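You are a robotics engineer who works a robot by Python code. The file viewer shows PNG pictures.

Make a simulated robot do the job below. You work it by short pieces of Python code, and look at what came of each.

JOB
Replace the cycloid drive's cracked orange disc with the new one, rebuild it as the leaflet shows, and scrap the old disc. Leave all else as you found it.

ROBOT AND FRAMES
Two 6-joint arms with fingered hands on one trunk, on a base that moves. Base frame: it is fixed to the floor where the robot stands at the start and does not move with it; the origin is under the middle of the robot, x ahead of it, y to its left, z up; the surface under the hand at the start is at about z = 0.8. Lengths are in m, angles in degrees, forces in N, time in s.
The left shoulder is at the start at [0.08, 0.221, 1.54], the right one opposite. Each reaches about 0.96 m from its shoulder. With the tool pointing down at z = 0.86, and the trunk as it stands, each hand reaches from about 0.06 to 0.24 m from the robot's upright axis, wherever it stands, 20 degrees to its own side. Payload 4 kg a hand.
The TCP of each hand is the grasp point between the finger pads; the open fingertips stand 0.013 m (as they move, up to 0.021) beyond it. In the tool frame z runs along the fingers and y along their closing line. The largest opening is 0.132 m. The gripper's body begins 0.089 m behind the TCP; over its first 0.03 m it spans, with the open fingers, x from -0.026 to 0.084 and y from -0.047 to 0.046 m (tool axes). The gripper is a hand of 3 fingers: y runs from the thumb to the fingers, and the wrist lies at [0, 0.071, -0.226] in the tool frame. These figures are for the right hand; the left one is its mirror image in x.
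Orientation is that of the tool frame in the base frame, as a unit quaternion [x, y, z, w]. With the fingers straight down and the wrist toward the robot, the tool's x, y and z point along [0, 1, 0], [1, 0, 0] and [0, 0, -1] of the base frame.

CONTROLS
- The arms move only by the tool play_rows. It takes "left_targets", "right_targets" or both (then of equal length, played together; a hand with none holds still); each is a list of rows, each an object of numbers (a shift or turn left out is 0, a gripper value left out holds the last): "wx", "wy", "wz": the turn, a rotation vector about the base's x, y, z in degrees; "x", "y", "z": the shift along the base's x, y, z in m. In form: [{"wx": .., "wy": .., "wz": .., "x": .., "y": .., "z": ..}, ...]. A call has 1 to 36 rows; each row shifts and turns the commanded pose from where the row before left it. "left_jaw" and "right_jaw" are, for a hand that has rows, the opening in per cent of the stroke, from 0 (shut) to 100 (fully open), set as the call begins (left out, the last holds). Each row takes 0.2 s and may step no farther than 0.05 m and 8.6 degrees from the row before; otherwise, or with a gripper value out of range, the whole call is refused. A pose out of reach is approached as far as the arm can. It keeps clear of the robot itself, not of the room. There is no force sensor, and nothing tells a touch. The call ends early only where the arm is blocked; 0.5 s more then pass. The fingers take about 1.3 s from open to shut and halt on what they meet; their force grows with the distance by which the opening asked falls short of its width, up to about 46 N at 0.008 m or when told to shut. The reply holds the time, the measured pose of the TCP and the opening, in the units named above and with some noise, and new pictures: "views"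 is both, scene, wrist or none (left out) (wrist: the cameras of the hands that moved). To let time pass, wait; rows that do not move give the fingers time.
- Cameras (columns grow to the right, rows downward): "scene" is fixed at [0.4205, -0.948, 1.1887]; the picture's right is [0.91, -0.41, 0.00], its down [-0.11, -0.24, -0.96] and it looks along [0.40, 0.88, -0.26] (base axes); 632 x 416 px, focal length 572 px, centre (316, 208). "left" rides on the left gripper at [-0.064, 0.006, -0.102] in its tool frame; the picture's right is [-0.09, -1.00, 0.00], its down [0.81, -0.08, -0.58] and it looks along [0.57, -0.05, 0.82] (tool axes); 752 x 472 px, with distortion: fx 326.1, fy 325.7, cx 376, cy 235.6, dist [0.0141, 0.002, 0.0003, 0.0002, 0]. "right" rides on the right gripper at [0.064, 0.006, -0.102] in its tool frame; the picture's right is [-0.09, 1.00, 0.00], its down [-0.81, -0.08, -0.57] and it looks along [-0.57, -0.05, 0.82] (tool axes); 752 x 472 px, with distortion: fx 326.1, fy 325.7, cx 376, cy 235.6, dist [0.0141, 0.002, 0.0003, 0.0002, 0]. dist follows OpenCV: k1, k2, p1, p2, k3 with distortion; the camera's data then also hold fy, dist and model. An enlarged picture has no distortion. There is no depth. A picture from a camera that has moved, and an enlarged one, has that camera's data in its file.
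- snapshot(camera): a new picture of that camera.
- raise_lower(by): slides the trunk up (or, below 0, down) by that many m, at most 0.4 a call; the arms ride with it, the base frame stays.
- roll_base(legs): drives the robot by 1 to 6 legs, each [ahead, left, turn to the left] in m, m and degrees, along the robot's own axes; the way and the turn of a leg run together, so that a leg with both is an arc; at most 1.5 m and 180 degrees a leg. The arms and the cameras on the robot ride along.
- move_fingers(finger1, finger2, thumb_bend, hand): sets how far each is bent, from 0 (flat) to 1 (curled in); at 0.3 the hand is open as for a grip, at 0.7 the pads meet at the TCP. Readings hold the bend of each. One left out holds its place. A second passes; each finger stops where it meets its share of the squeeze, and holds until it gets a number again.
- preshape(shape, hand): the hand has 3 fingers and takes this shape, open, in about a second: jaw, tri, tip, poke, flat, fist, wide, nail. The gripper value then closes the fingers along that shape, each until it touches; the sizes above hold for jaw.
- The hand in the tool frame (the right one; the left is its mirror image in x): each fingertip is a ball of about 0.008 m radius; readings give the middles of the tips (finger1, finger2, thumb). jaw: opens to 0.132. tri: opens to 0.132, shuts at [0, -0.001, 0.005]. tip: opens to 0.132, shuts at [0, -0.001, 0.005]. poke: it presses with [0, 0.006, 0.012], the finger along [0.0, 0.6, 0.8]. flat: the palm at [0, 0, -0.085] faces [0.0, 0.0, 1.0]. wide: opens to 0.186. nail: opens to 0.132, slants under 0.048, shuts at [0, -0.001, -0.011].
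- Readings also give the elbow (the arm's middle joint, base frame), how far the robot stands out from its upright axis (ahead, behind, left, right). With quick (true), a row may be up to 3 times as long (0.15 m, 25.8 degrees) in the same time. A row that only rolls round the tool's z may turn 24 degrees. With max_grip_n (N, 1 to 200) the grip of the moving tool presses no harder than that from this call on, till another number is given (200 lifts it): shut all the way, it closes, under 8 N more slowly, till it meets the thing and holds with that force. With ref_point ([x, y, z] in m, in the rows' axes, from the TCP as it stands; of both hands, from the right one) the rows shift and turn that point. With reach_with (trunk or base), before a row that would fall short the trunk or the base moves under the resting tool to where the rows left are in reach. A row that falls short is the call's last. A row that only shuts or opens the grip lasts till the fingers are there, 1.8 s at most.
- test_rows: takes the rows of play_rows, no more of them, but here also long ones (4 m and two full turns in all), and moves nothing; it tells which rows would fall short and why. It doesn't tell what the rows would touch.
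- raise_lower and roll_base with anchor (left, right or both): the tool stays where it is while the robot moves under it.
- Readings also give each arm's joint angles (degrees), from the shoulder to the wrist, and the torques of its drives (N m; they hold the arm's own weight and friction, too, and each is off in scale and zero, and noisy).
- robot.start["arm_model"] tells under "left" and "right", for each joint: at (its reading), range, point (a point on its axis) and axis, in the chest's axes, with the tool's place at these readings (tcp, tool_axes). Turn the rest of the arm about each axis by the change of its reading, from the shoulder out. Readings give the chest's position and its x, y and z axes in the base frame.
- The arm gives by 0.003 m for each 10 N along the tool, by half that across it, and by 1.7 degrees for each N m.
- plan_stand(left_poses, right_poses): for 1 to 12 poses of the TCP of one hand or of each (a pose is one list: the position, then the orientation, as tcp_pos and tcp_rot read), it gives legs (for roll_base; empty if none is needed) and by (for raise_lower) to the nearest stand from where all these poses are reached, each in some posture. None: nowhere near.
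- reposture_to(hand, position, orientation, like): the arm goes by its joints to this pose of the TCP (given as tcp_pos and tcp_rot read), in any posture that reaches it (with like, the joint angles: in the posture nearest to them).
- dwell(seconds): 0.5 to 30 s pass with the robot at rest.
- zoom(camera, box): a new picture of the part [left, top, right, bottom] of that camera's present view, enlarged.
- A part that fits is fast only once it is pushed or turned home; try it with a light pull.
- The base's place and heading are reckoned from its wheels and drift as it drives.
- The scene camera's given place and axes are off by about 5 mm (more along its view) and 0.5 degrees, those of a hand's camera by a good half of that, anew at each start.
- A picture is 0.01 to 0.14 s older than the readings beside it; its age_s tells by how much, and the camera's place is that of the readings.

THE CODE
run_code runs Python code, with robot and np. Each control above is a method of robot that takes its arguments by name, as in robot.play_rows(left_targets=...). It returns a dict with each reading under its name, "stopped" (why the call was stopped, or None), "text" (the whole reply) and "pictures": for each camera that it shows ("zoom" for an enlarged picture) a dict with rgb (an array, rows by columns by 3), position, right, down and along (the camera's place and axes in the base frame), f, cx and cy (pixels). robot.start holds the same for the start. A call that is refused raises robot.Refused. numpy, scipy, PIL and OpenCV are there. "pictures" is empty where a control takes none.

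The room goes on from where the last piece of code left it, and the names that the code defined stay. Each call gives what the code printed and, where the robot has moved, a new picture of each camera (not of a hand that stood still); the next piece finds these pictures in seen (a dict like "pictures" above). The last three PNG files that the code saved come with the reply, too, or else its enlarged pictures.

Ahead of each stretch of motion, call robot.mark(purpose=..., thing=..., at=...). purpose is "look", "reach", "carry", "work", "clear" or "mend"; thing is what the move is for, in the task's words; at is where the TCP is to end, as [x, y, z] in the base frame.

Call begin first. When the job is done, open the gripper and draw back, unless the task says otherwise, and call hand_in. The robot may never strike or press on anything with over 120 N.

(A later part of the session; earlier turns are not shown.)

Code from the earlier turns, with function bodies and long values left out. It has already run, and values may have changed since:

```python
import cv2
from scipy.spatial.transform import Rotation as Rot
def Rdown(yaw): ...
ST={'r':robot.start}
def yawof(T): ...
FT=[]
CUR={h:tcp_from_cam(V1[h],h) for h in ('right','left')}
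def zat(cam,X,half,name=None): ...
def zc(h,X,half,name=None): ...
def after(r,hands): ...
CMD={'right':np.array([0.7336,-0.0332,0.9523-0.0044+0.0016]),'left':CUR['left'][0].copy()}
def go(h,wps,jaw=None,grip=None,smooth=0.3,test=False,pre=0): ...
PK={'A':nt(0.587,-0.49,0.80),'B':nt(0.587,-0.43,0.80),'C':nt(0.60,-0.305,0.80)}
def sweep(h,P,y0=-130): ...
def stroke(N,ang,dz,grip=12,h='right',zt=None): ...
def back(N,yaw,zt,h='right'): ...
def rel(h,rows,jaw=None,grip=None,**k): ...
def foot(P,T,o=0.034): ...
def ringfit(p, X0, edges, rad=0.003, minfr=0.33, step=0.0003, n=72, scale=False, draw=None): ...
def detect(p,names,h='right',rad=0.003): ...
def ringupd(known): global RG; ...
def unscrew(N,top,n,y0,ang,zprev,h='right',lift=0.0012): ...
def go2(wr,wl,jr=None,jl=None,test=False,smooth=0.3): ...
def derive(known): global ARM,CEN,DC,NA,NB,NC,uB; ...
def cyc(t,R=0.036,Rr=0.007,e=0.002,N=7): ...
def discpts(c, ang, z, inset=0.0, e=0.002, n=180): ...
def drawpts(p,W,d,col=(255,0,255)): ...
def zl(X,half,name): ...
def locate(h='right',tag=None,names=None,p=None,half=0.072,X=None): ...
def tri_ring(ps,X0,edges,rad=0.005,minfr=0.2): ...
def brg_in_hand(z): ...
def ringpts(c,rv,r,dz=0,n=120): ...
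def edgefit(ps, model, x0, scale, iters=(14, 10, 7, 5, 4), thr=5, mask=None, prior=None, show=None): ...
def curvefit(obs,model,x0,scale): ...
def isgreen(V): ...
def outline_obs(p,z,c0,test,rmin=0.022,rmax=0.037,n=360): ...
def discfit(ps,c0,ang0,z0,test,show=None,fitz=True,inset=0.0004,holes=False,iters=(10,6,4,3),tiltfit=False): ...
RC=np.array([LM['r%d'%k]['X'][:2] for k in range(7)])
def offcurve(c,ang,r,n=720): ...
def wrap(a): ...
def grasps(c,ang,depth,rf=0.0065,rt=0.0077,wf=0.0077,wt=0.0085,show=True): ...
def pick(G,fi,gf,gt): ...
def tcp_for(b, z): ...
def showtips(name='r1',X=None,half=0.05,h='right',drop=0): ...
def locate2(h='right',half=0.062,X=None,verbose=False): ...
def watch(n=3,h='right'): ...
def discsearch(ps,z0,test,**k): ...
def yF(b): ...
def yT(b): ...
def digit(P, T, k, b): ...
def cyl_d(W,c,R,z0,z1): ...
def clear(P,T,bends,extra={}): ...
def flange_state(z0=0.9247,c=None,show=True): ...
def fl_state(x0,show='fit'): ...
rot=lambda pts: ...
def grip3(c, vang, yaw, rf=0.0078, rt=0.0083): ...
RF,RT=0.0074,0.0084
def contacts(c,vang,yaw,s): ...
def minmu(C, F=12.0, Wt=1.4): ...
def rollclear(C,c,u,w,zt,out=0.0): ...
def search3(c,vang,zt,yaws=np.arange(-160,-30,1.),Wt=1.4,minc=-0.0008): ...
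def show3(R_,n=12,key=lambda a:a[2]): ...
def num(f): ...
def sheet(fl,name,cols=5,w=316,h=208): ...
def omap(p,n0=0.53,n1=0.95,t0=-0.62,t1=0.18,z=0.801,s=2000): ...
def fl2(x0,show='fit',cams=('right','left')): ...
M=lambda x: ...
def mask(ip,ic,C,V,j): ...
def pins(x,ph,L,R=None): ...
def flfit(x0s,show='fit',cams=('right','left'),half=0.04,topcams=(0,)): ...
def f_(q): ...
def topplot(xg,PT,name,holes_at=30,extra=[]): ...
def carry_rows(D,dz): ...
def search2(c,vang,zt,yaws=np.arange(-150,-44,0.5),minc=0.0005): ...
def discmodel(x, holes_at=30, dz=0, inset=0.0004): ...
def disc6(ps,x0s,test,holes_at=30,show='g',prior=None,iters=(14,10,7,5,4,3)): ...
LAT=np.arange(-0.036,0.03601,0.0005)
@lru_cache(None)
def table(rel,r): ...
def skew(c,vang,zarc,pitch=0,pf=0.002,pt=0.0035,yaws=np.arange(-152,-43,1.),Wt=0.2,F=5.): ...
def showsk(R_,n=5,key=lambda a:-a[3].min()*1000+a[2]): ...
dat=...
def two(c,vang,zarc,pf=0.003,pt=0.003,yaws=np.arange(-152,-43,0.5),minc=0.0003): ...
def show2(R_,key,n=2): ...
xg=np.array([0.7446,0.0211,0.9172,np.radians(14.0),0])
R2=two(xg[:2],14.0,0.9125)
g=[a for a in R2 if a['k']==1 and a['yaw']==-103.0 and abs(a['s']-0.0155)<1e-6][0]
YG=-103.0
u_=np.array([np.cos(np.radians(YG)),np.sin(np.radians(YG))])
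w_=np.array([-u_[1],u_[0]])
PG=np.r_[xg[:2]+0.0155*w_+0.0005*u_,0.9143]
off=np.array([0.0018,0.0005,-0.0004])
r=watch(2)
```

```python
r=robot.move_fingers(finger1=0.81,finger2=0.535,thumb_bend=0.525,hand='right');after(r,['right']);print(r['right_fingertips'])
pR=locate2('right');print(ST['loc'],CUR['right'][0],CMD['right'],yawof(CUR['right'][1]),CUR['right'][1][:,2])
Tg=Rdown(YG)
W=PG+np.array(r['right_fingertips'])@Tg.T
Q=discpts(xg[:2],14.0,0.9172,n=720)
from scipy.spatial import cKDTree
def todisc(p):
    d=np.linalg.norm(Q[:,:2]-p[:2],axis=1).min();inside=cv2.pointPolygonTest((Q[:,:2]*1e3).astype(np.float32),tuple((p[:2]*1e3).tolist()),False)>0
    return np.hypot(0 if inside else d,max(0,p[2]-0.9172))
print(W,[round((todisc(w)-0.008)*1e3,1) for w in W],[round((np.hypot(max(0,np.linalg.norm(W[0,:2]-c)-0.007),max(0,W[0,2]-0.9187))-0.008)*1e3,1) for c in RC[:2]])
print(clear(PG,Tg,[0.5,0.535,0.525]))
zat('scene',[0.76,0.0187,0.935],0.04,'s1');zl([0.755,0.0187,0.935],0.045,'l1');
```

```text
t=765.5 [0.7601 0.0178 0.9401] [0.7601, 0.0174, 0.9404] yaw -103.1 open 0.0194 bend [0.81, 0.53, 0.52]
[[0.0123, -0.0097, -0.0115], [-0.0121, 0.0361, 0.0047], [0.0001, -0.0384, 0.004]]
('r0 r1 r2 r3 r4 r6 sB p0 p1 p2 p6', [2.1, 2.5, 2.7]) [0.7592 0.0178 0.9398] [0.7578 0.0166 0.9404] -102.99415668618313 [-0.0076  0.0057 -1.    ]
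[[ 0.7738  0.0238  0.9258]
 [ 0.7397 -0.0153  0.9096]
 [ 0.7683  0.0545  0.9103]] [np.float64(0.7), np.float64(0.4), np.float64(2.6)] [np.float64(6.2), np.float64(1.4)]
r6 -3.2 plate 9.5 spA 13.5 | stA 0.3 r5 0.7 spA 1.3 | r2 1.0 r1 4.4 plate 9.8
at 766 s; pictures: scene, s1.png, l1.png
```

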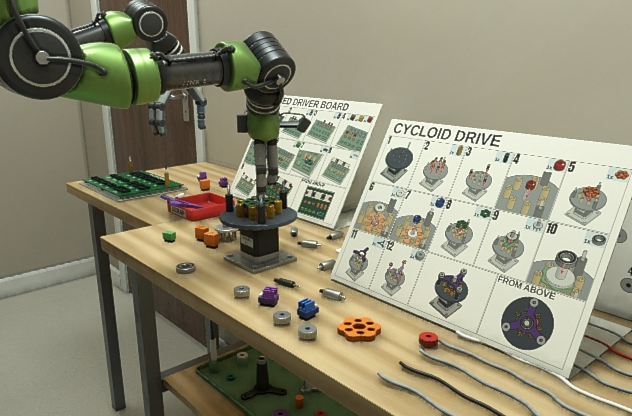

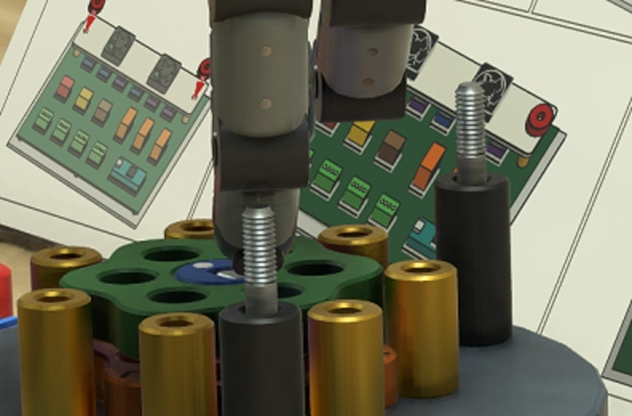

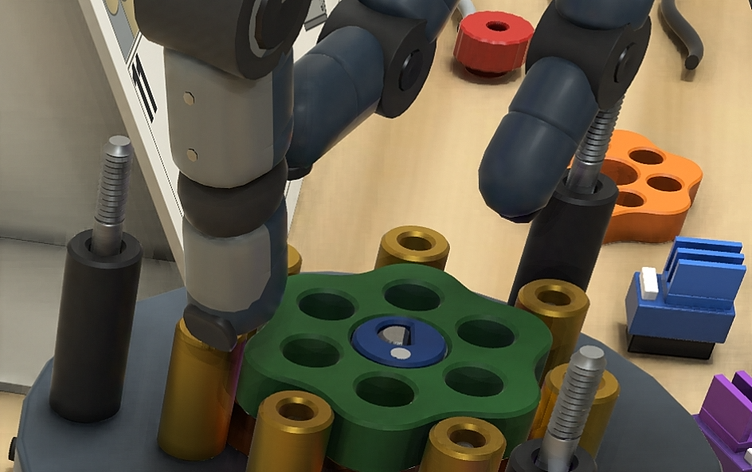

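```python
d=PG[:2]+0.0004*w_-CUR['right'][0][:2];print(d)
robot.mark(purpose='reach',thing='green disc',at=PG.tolist())
r=go('right',[(CMD['right']+np.r_[d,-0.006],None,0.025),(CMD['right']+np.r_[d,-0.0255],None,0.025)])
print(r['right_fingertips'],r['right_joint torques'])
if r['right_joint torques'][3]>4.6:
    r=robot.move_fingers(finger2=0.567,thumb_bend=0.562,hand='right');after(r,['right'])
    print(r['right_fingertips'],r['right_joint torques'])
pR=locate2('right');print(ST['loc'],CUR['right'][0],CMD['right'],yawof(CUR['right'][1]),CUR['right'][1][:,2])
W,a=showtips('r1',half=0.045)
print([np.round([(w[:2]-xg[:2])@w_,(w[:2]-xg[:2])@u_,w[2]],4) for w in W])
zl([0.7498,0.0187,0.915],0.04,'l1');zat('scene',[0.7498,0.0187,0.915],0.035,'s1');
```

```text
[ 0.0008 -0.0008]
  t=767.5 [0.7621 0.0188 0.9168] [0.7622, 0.0174, 0.9172] yaw -102.9 open 0.0194 bend [0.81, 0.52, 0.52]
[[0.0123, -0.0097, -0.0115], [-0.012, 0.0382, 0.0057], [0.0001, -0.0384, 0.004]] [3.02, 13.23, -0.75, 3.95, -0.72, -1.01, 0.15]
('r0 r1 r2 r3 r4 r6 sB p0 p1 p6', [1.6, 2.3, 2.9]) [0.7617 0.019  0.9167] [0.7586 0.0158 0.9149] -102.9178504968466 [-0.0106 -0.0063 -0.9999]
[array([ 0.0295, -0.0116,  0.928 ]), array([0.0051, 0.0365, 0.9114]), array([ 0.0171, -0.0401,  0.9123])]
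at 768 s; pictures: scene, right, r1.png, l1.png, s1.png
```

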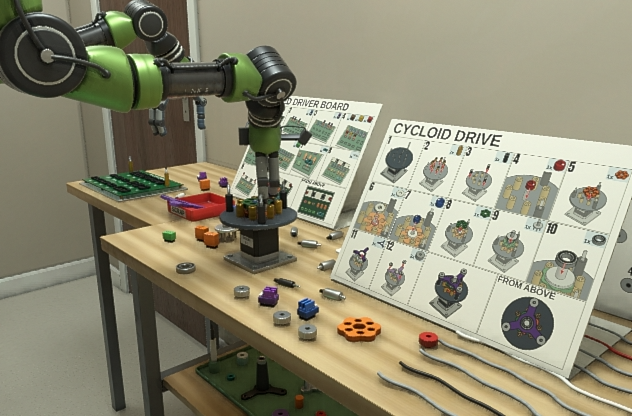

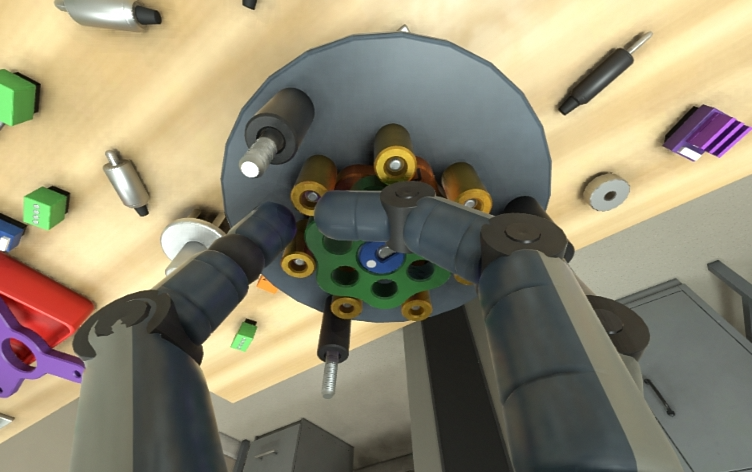

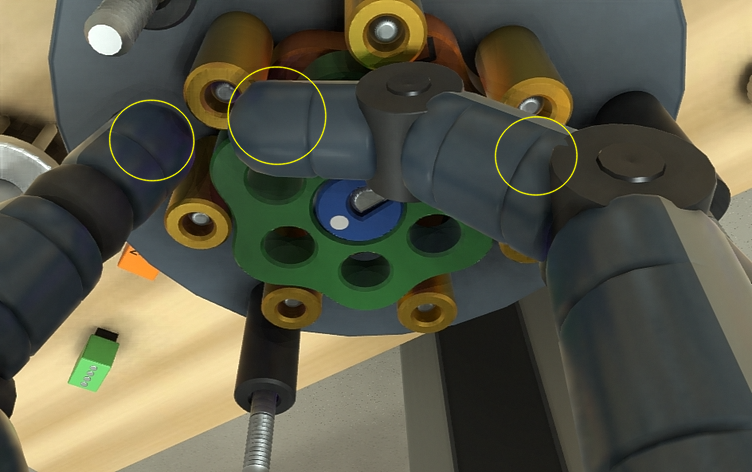

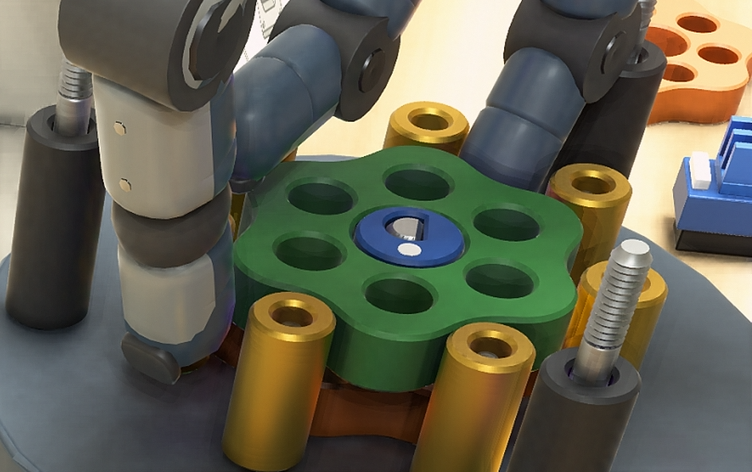

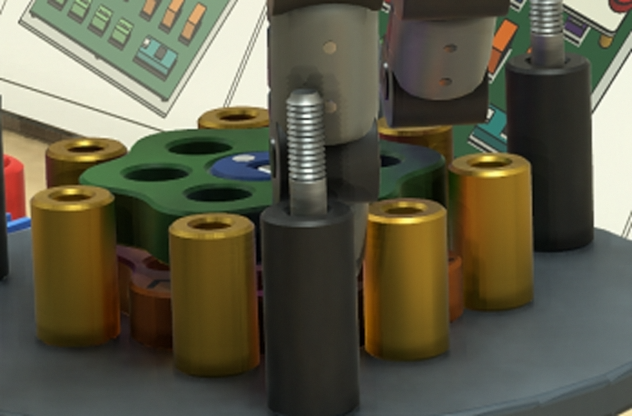

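```python
r=robot.move_fingers(finger2=0.567,thumb_bend=0.562,hand='right');after(r,['right'])
print(r['right_fingertips'],r['right_joint torques'])
pR=locate2('right');print(ST['loc'],CUR['right'][0],CMD['right'],yawof(CUR['right'][1]),CUR['right'][1][:,2])
W,a=showtips('r1',half=0.045)
print([np.round([(w[:2]-xg[:2])@w_,(w[:2]-xg[:2])@u_,w[2]],4) for w in W])
zl([0.7498,0.0187,0.915],0.04,'l1');zat('scene',[0.7498,0.0187,0.915],0.035,'s1');
```

```text
t=769.0 [0.7634 0.0168 0.9163] [0.7653, 0.0166, 0.9169] yaw -103.4 open 0.0143 bend [0.81, 0.57, 0.55]
[[0.0123, -0.0097, -0.0115], [-0.0115, 0.0288, 0.004], [0.0001, -0.0327, 0.0046]] [-3.44, 9.59, -0.39, 2.93, 1.27, -5.59, 1.58]
('r0 r2 r3 sB p0 p1 p6', [0.9, 4.6, 7.2]) [0.7618 0.0161 0.9157] [0.7586 0.0158 0.9149] -103.23544768922949 [-0.0083  0.0011 -1.    ]
[array([ 0.0303, -0.0086,  0.9271]), array([0.0062, 0.0298, 0.9119]), array([ 0.0181, -0.0316,  0.9111])]
at 770 s; pictures: scene, right, r1.png, l1.png, s1.png
```

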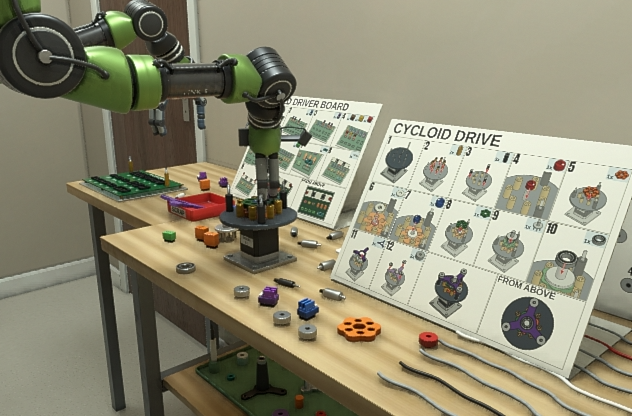

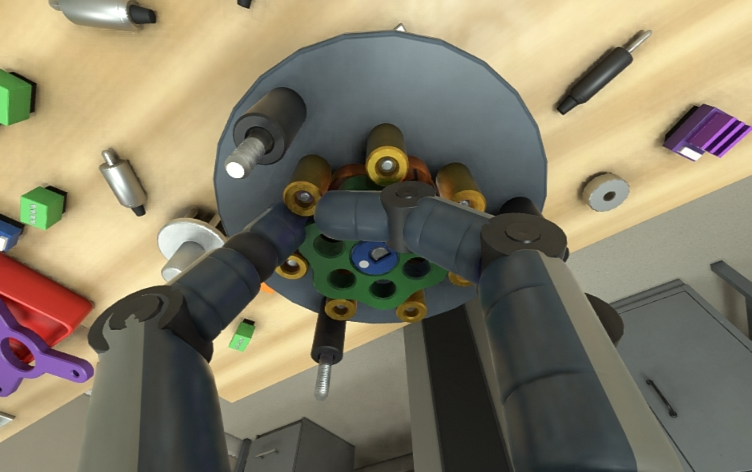

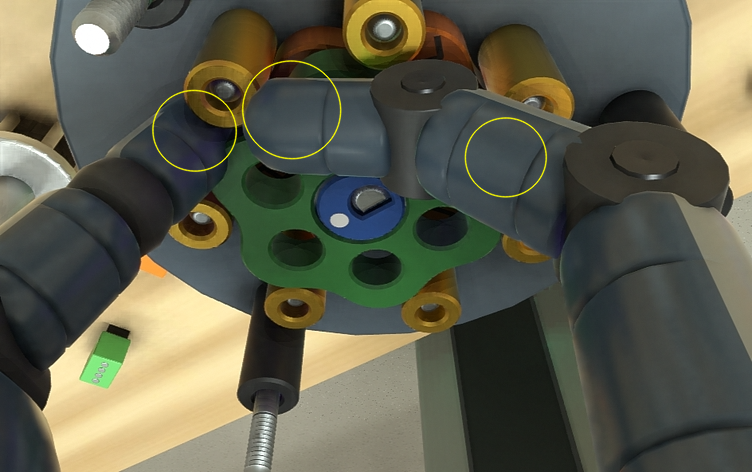

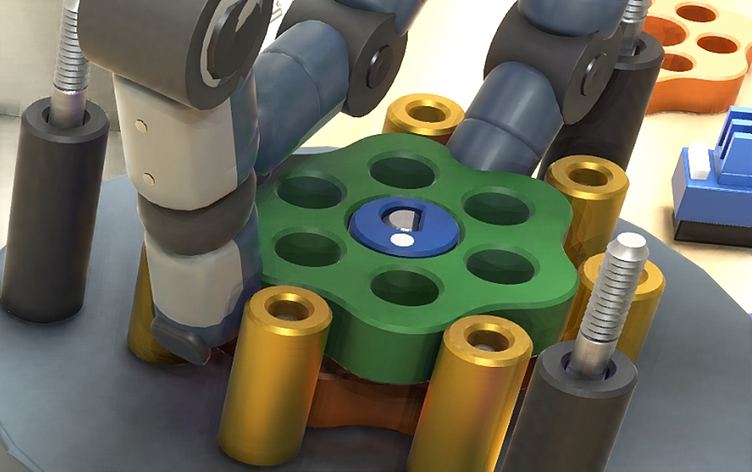

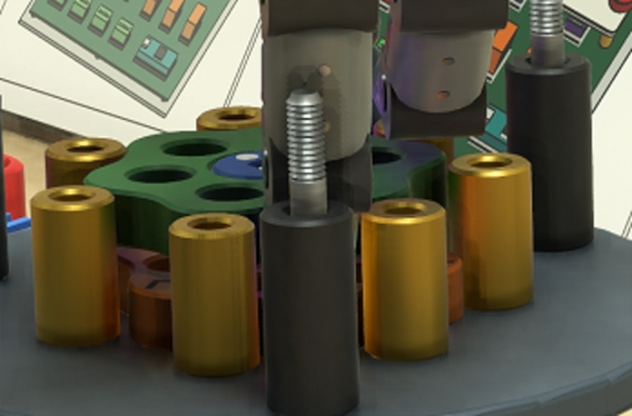

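```python
r=watch(2)
pR=locate2('right');print(ST['loc'],CUR['right'][0],CMD['right'],yawof(CUR['right'][1]),CUR['right'][1][:,2])
P0,T0=CUR['right'];W=P0+np.array(r['right_fingertips'])@T0.T
print([np.round([(w[:2]-xg[:2])@w_,(w[:2]-xg[:2])@u_,w[2]],4) for w in W])
print(clear(P0,T0,[0.5]+r['right_bend'][1:]))
print(np.round(np.c_[(RC-xg[:2])@w_,(RC-xg[:2])@u_]*1e3,1))
zl([0.7398,-0.01,0.925],0.025,'l1');zat('scene',[0.738,-0.02,0.925],0.02,'s1');
```

```text
770.1 [0.7609, 0.0153, 0.9168] [0.81, 0.58, 0.57] [[0.0123, -0.0097, -0.0115], [-0.0123, 0.028, 0.0048], [0.0, -0.0328, 0.0045]] [0.02, 15.27, -0.94, 4.62, 0.09, -0.47, 0.1]
770.6 [0.7608, 0.0152, 0.9167] [0.81, 0.58, 0.54] [[0.0123, -0.0097, -0.0115], [-0.0123, 0.028, 0.0048], [0.0005, -0.0316, 0.0034]] [0.3, 15.53, -0.24, 4.72, 0.1, -0.55, 0.14]
  t=770.6 [0.7618 0.0167 0.9153] [0.7608, 0.0152, 0.9167] yaw -102.9 open 0.0135 bend [0.81, 0.58, 0.54]
('r0 r1 r2 r3 r4 sB p0 p1 p6', [1.3, 2.3, 3.5]) [0.7607 0.0168 0.9155] [0.7586 0.0158 0.9149] -102.9013259340011 [-0.0108 -0.0001 -0.9999]
[array([ 0.029 , -0.0092,  0.9268]), array([0.0043, 0.0286, 0.9109]), array([ 0.017, -0.031,  0.912])]
r6 -2.3 plate 10.7 spA 14.9 | r6 0.6 r5 2.3 stA 2.6 | r2 1.7 r1 1.9 plate 10.9
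[[ 37.4   7.6]
 [ 28.3 -22.4]
 [ -0.8 -34. ]
 [-28.  -18.5]
 [-32.8  12.5]
 [-11.6  35.5]
 [ 19.6  33.3]]
at 771 s; pictures: scene, l1.png, s1.png
```

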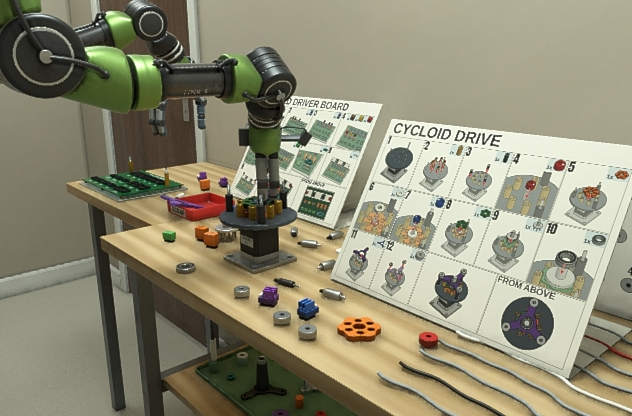

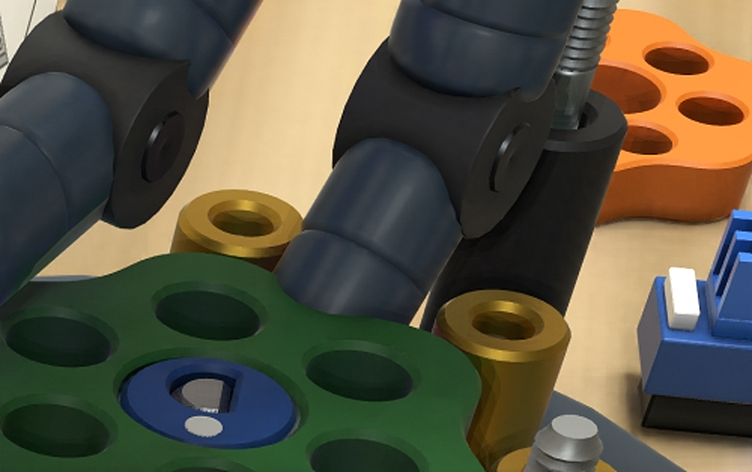

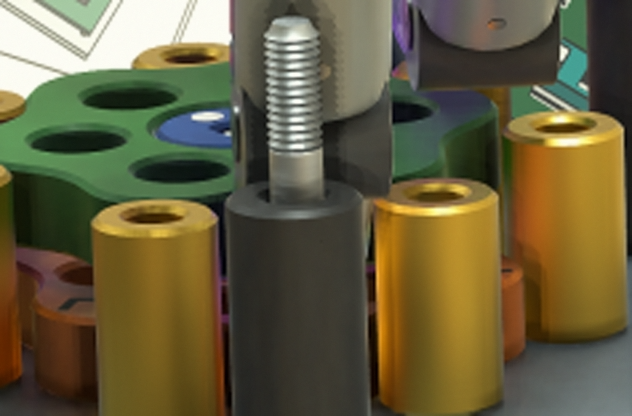

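```python
robot.mark(purpose='carry',thing='green disc',at=[0.76,0.017,0.9335])
r=rel('right',[{'z':0.010,'x':0.0004,'y':0.0004},{'z':0.009}])
print(r['right_fingertips'],r['right_joint torques'])
zat('right',[0.747,0.02,0.935],0.05,'r1')
zl([0.7458,0.0187,0.925],0.045,'l1');zat('scene',[0.7458,0.0187,0.925],0.038,'s1');
```

```text
t=771.6 [0.7595 0.0162 0.9322] [0.7611, 0.0162, 0.9342] yaw -103.0 open 0.0134 bend [0.81, 0.58, 0.54]
[[0.0123, -0.0097, -0.0115], [-0.0123, 0.028, 0.0048], [0.0002, -0.0314, 0.0025]] [0.42, 18.34, -0.46, 5.66, 0.23, -0.12, 0.09]
at 772 s; pictures: scene, right, r1.png, l1.png, s1.png
```

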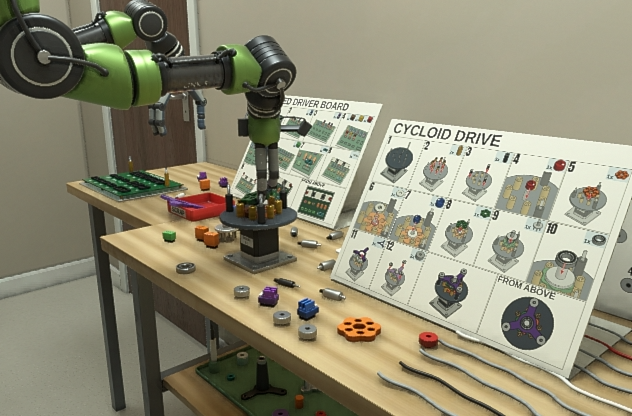

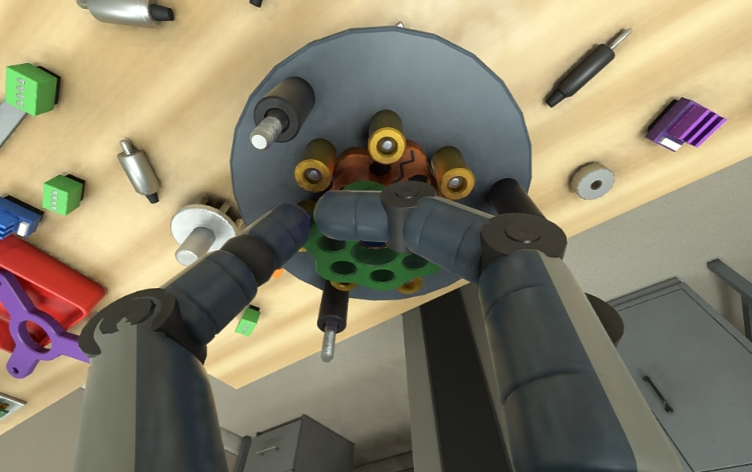

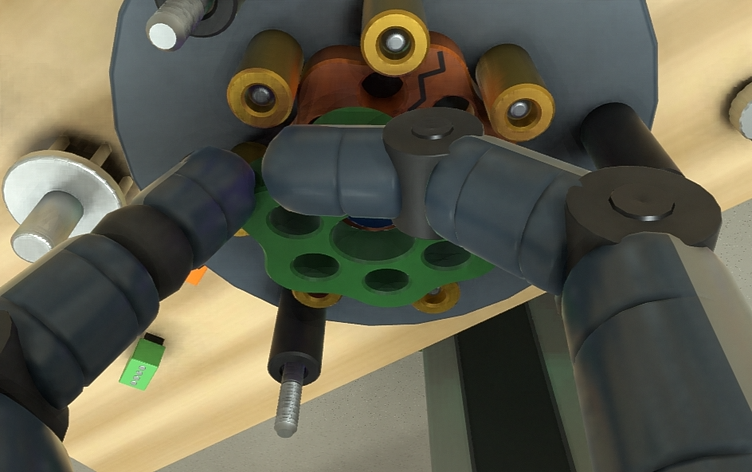

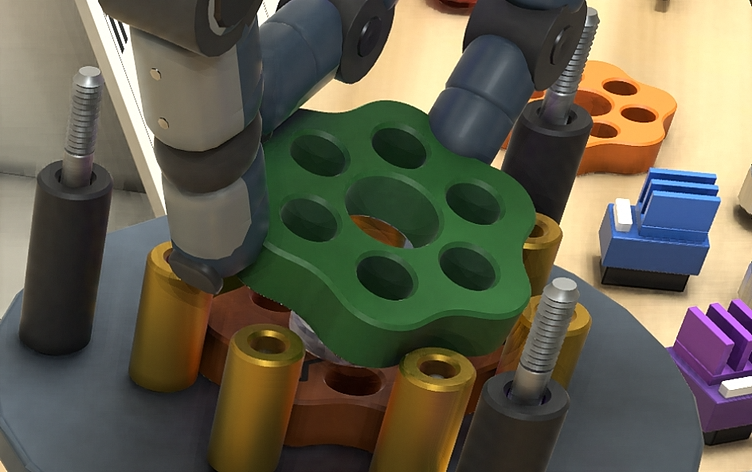

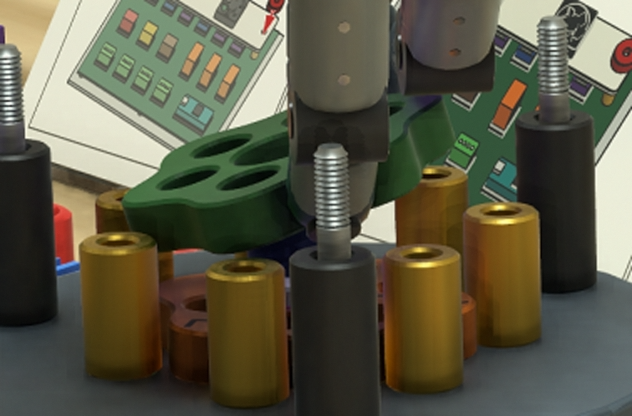

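```python
pR=locate2('right');print(ST['loc'],CUR['right'][0],CMD['right'])
a=zc('right',[0.7458,0.0187,0.93],0.045);b=zc('left',[0.7458,0.0187,0.93],0.04)
x6=disc6([a,b],[[x,0.0215,z,-0.38*t,-0.92*t,np.radians(v)] for x in (0.743,0.746) for z in (0.930,0.933) for t in (0.22,0.3) for v in (12,)],isgreen)
R6=Rot.from_rotvec([x6[3],x6[4],0]).as_matrix();P0,T0=CUR['right'];W=P0+np.array(ST['r']['right_fingertips'])@T0.T
Ql=discpts([0,0],np.degrees(x6[5]),0,n=720)
for nm,w in zip(('f1','f2','th'),W):
    l=R6.T@(w-x6[:3]);print(nm,np.round(l*1e3,1),'to outline %.1f'%(np.linalg.norm(Ql[:,:2]-l[:2],axis=1).min()*1e3),'r %.1f ang %.0f'%(np.hypot(*l[:2])*1e3,np.degrees(np.arctan2(l[1],l[0]))))
Bt=(Ql-[0,0,0.009])@R6.T+x6[:3];print('lowest',Bt[Bt[:,2].argmin()]);Hh=ringpts([0,0,-0.009],[0,0],0.00925)@R6.T+x6[:3];print('hole low',Hh[Hh[:,2].argmin()])
```

```text
('r0 r1 r6 sB p0 p1 p6', [0.9, 1.3, 3.8]) [0.7603 0.017  0.933 ] [0.759  0.0162 0.9339]
[0.7435 0.022  0.9309] [ -5.3 -14.5  21.4] 296 615
[0.7435 0.022  0.9309] [ -5.2 -14.4  21.4] 290 609
f1 [33.4  0.8  5.4] to outline 3.1 r 33.4 ang 1
f2 [ -2.5 -29.2  -4.7] to outline 2.1 r 29.3 ang -95
th [23.3 25.8 -4.1] to outline 3.8 r 34.7 ang 48
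lowest [0.7168 0.0278 0.9141]
hole low [0.7375 0.0244 0.9198]
at 772 s; pictures: g.png
```

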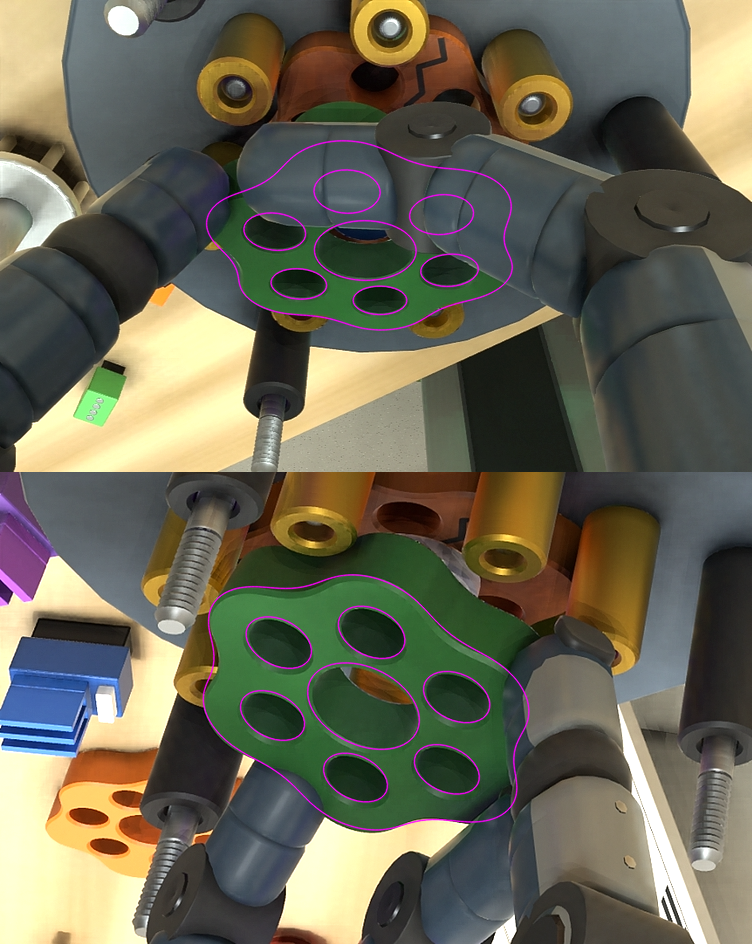

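```python
robot.mark(purpose='carry',thing='green disc',at=[0.7583,0.023,0.9275])
r=rel('right',[{'z':0.007},{'x':-0.002,'y':0.0062},{'z':-0.0122}])
print(r['right_fingertips'],r['right_joint torques'])
zat('right',[0.745,0.025,0.927],0.05,'r1')
zl([0.7458,0.022,0.922],0.045,'l1');zat('scene',[0.7458,0.022,0.922],0.038,'s1');
```

```text
t=772.8 [0.7583 0.0227 0.9288] [0.7603, 0.0218, 0.9296] yaw -103.0 open 0.0135 bend [0.81, 0.59, 0.56]
[[0.0123, -0.0097, -0.0115], [-0.0119, 0.0259, 0.0047], [-0.0004, -0.032, 0.0035]] [0.46, 17.03, -0.62, 5.4, 0.2, 0.1, -0.05]
at 773 s; pictures: scene, right, r1.png, l1.png, s1.png
```

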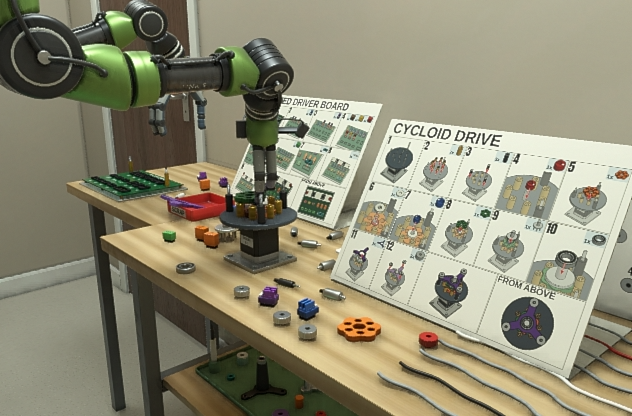

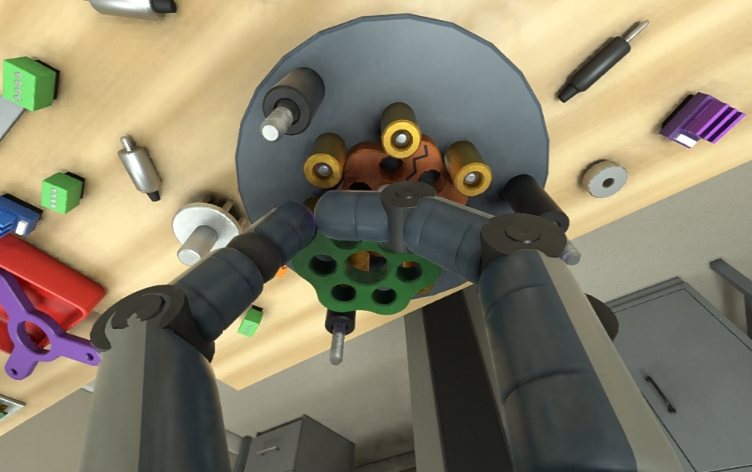

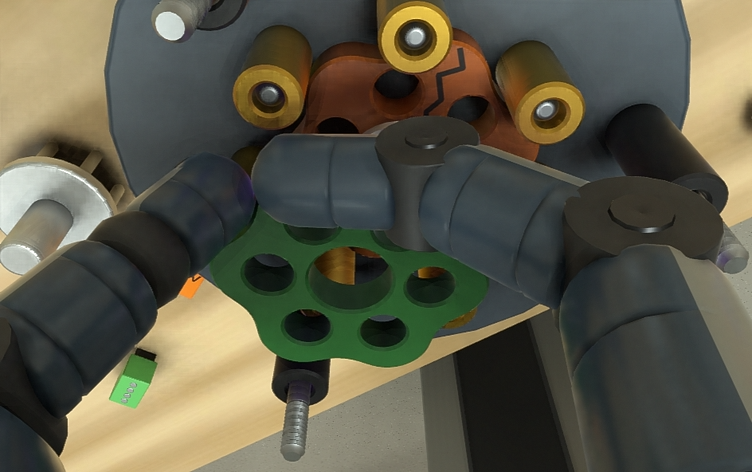

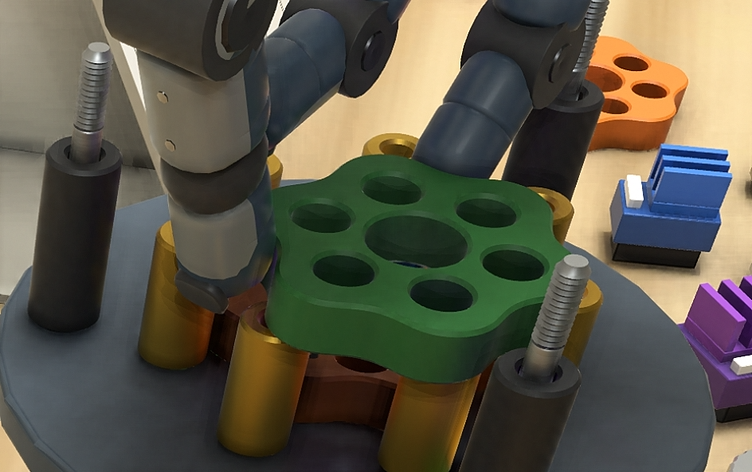

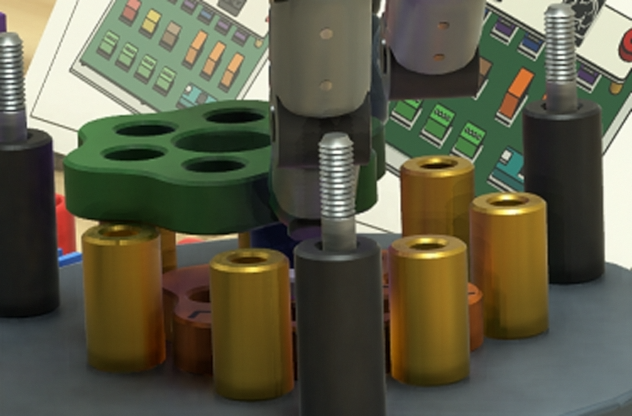

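```python
robot.mark(purpose='clear',thing='green disc',at=[0.758,0.023,0.946])
r=robot.move_fingers(finger2=0.51,thumb_bend=0.51,hand='right');after(r,['right'])
r=rel('right',[{'z':0.010},{'z':0.008}])
print(r['right_fingertips'],r['right_joint torques'])
pR=locate2('right');print(ST['loc'],CUR['right'][0],CMD['right'])
a=zc('right',[0.735,0.028,0.925],0.045);b=zc('left',[0.735,0.028,0.925],0.04)
x6=disc6([a,b],[[x,y,0.927,0,0.03,np.radians(v)] for x in (0.733,0.737) for y in (0.028,0.032) for v in (24,32,40)],isgreen)
zat('scene',[0.7408,0.022,0.922],0.038,'s1');
```

```text
t=773.7 [0.7583 0.0227 0.9288] [0.7603, 0.0218, 0.9296] yaw -103.0 open 0.0208 bend [0.81, 0.51, 0.51]
  t=774.6 [0.759  0.0221 0.9465] [0.7594, 0.0213, 0.9464] yaw -103.1 open 0.0208 bend [0.81, 0.51, 0.51]
[[0.0123, -0.0097, -0.0115], [-0.0128, 0.0393, 0.0046], [-0.0003, -0.0401, 0.0045]] [0.08, 18.37, -0.42, 5.5, 0.2, -0.09, 0.05]
('r0 r1 r6 sB p0 p1 p6', [1.2, 1.3, 1.7]) [0.7588 0.0225 0.9462] [0.757  0.0224 0.9467]
[0.736  0.0342 0.9284] [-0.1 -0.3 36.4] 312 622
[0.736  0.0342 0.9285] [-0.1 -0.3 36.4] 308 620
at 775 s; pictures: scene, right, g.png, s1.png
```

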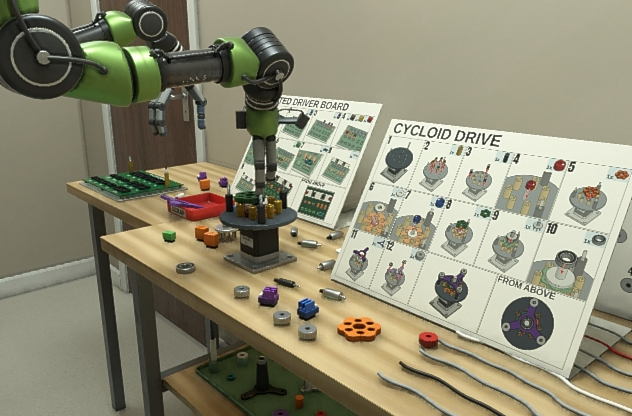

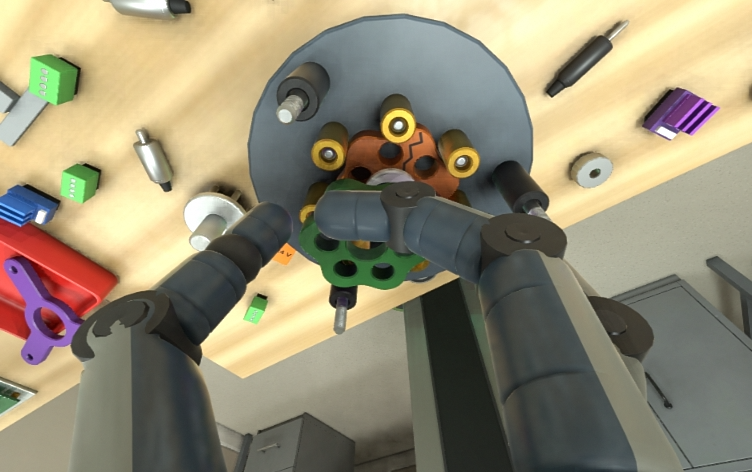

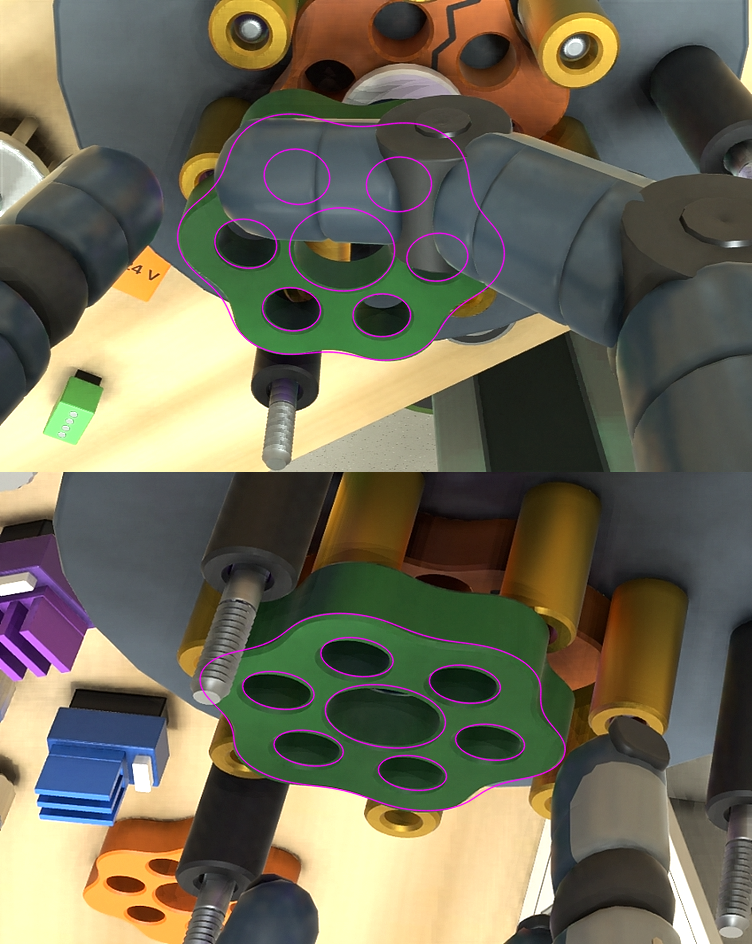

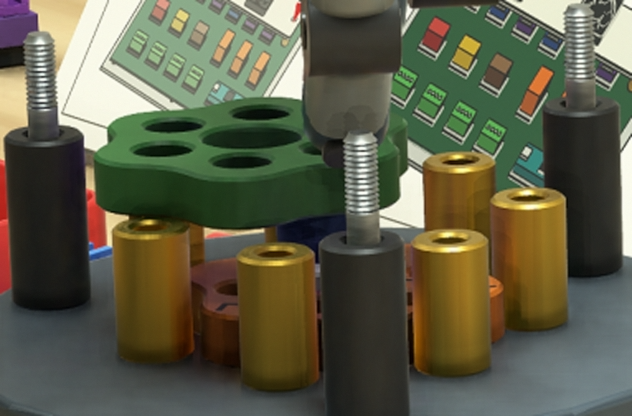

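```python
YG=-143.6
u_=np.array([np.cos(np.radians(YG)),np.sin(np.radians(YG))]);w_=np.array([-u_[1],u_[0]])
PG=np.r_[x6[:2]-0.0007*w_+0.0003*u_,0.9292];print(PG,clear(PG,Rdown(YG),[0.52,0.52,0.523]),'||',clear(PG,Rdown(YG),[0.559,0.559,0.571]))
robot.mark(purpose='reach',thing='green disc',at=PG.tolist())
off=np.array([0.0018,0.0003,-0.0004])
r=go('right',[(np.r_[0.748,0.028,0.950]-off,-123,0.05),(np.r_[PG[:2],0.945]-off,YG,0.05)],jaw=0.058,grip=20)
print(r['right_fingertips'])
pR=locate2('right');print(ST['loc'],CUR['right'][0],CMD['right'],yawof(CUR['right'][1]),CUR['right'][1][:,2])
a=zc('right',x6[:3],0.042);b=zc('left',x6[:3],0.04)
x6=disc6([a,b],[x6],isgreen,iters=(8,5,4,3))
```

```text
[0.7353 0.0346 0.9292] r4 2.1 r5 6.2 plate 24.4 | r4 1.6 r3 19.6 spC 23.3 | r2 3.1 r1 10.2 plate 24.7 || r4 1.1 r5 6.4 plate 24.4 | r4 0.6 r3 13.5 spC 19.1 | r2 -0.3 r1 10.3 plate 24.7
  t=776.5 [0.7351 0.0358 0.9448] [0.7358, 0.0355, 0.9458] yaw -143.6 open 0.0585 bend [0.53, 0.52, 0.52]
[[0.0123, 0.0372, 0.0047], [-0.0128, 0.0387, 0.0051], [0.0001, -0.0395, 0.0043]]
('r0 r1 r5 r6 sA sB p0 p1 p4 p5 p6', [1.7, 2.0, 2.3]) [0.7352 0.0357 0.9451] [0.7335 0.0343 0.9454] -143.5777656154369 [-0.0007  0.0055 -1.    ]
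[0.7361 0.0339 0.9283] [-0.1  0.1 36.2] 394 832
at 777 s; pictures: scene, right, g.png
```

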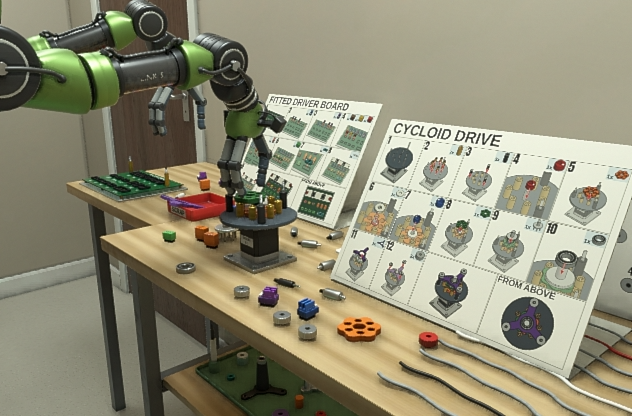

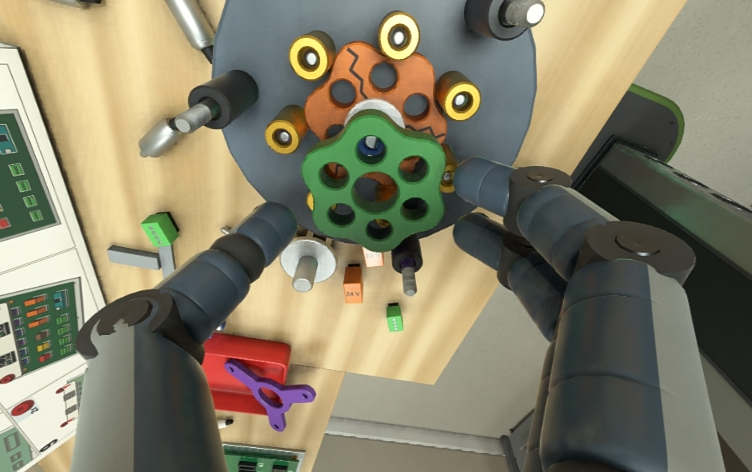

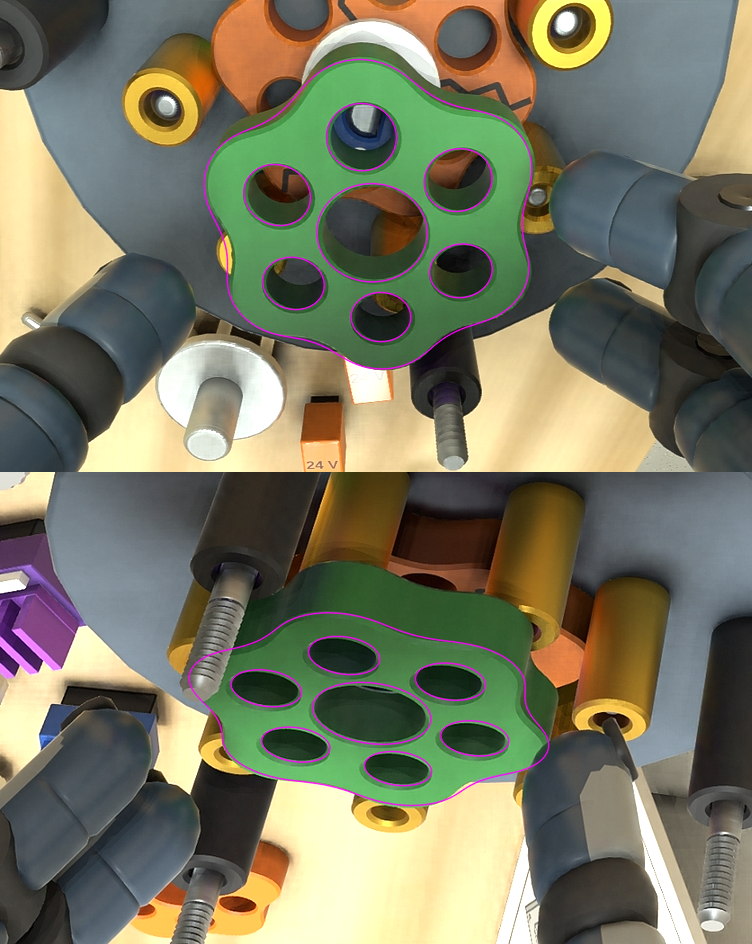

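```python
ps=[zc(c,PK['fl']+[0,0,0.04],0.04) for c in ('right','left')]
M=lambda x:[ringpts(x[:3],[0,0],0.0247,dz=-0.0007,n=160),ringpts(x[:3],[0,0],0.0247,dz=-0.0046,n=160),ringpts(x[:3],[0,0],0.0073,dz=0.0278,n=60)]
def mask(ip,ic,C,V,j):
    cam=ps[ip]['position'];c=C.mean(0);near=((C-c)[:,:2]@(cam-c)[:2])/np.linalg.norm((C-c)[0])/np.linalg.norm((cam-c)[:2])
    return near<-0.05 if ic==0 else (near>0.05 if ic==1 else np.ones(len(C),bool))
xp,n_,N_=edgefit(ps,M,np.array([0.7268,0.1665,0.829]),[.001]*3,thr=3,iters=(16,12,8,5,4,3),mask=mask,show='fit');print('flange top',xp,n_,N_)
PK['fl_top']=xp
PG=np.r_[x6[:2]-0.0005*w_+0.0003*u_,0.9288]
d=PG-CUR['right'][0];print(d)
r=go('right',[(CMD['right']+np.r_[d[:2],-0.004],None,0.025),(CMD['right']+d,None,0.025)])
print(r['right_fingertips'],r['right_joint torques'])
r=robot.move_fingers(finger1=0.559,finger2=0.559,thumb_bend=0.571,hand='right');after(r,['right'])
print(r['right_fingertips'],r['right_joint torques'])
pR=locate2('right');print(ST['loc'],CUR['right'][0],CMD['right'])
a=zc('right',x6[:3],0.042);b=zc('left',x6[:3],0.04)
x6=disc6([a,b],[x6],isgreen,iters=(12,8,5,4,3))
def inhand(x6,h='right'):
    R6=Rot.from_rotvec([x6[3],x6[4],0]).as_matrix();P0,T0=CUR[h];W=P0+np.array(ST['r'][h+'_fingertips'])@T0.T
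    Ql=discpts([0,0],np.degrees(x6[5]),0,n=720)
    print('  centre in tool',np.round(T0.T@(x6[:3]-P0)*1e3,1),'tilt %.1f'%np.degrees(np.hypot(*x6[3:5])),'valley-yaw %.1f'%((np.degrees(x6[5])-yawof(T0)+30)%60-30),end=' ')
    for nm,w in zip(('f1','f2','th'),W):
        l=R6.T@(w-x6[:3]);print('|',nm,'z %.1f gap %.1f'%(l[2]*1e3,np.linalg.norm(Ql[:,:2]-l[:2],axis=1).min()*1e3),end=' ')
    print()
inhand(x6)
```

```text
flange top [0.7247 0.168  0.8298] 207 314
[ 0.0003 -0.0015 -0.0163]
  t=777.9 [0.7344 0.0331 0.9279] [0.7359, 0.0313, 0.9287] yaw -143.5 open 0.0585 bend [0.53, 0.52, 0.52]
[[0.0123, 0.0372, 0.0047], [-0.0128, 0.0387, 0.0051], [0.0001, -0.0395, 0.0043]] [0.64, 13.76, -0.35, 5.71, 0.01, 0.52, -0.02]
  t=778.9 [0.7344 0.033  0.9278] [0.7359, 0.0311, 0.9287] yaw -143.5 open 0.0524 bend [0.54, 0.54, 0.56]
[[0.0128, 0.0357, 0.0058], [-0.0126, 0.0349, 0.0055], [-0.0002, -0.0311, 0.0031]] [0.14, 13.98, -0.46, 5.5, -0.09, 0.43, 0.01]
('r0 r1 r5 r6 sA sB sC p0 p1 p5 p6', [1.3, 1.9, 2.3]) [0.735  0.0326 0.9286] [0.7338 0.0327 0.9291]
[0.7342 0.0325 0.9288] [ 1.  -0.4 36.3] 375 769
  centre in tool [-0.5  0.7 -0.2] tilt 1.1 valley-yaw -0.2 | f1 z -5.4 gap 7.0 | f2 z -5.3 gap 6.0 | th z -3.7 gap 4.8
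at 779 s; pictures: scene, right, fit.png, g.png
```

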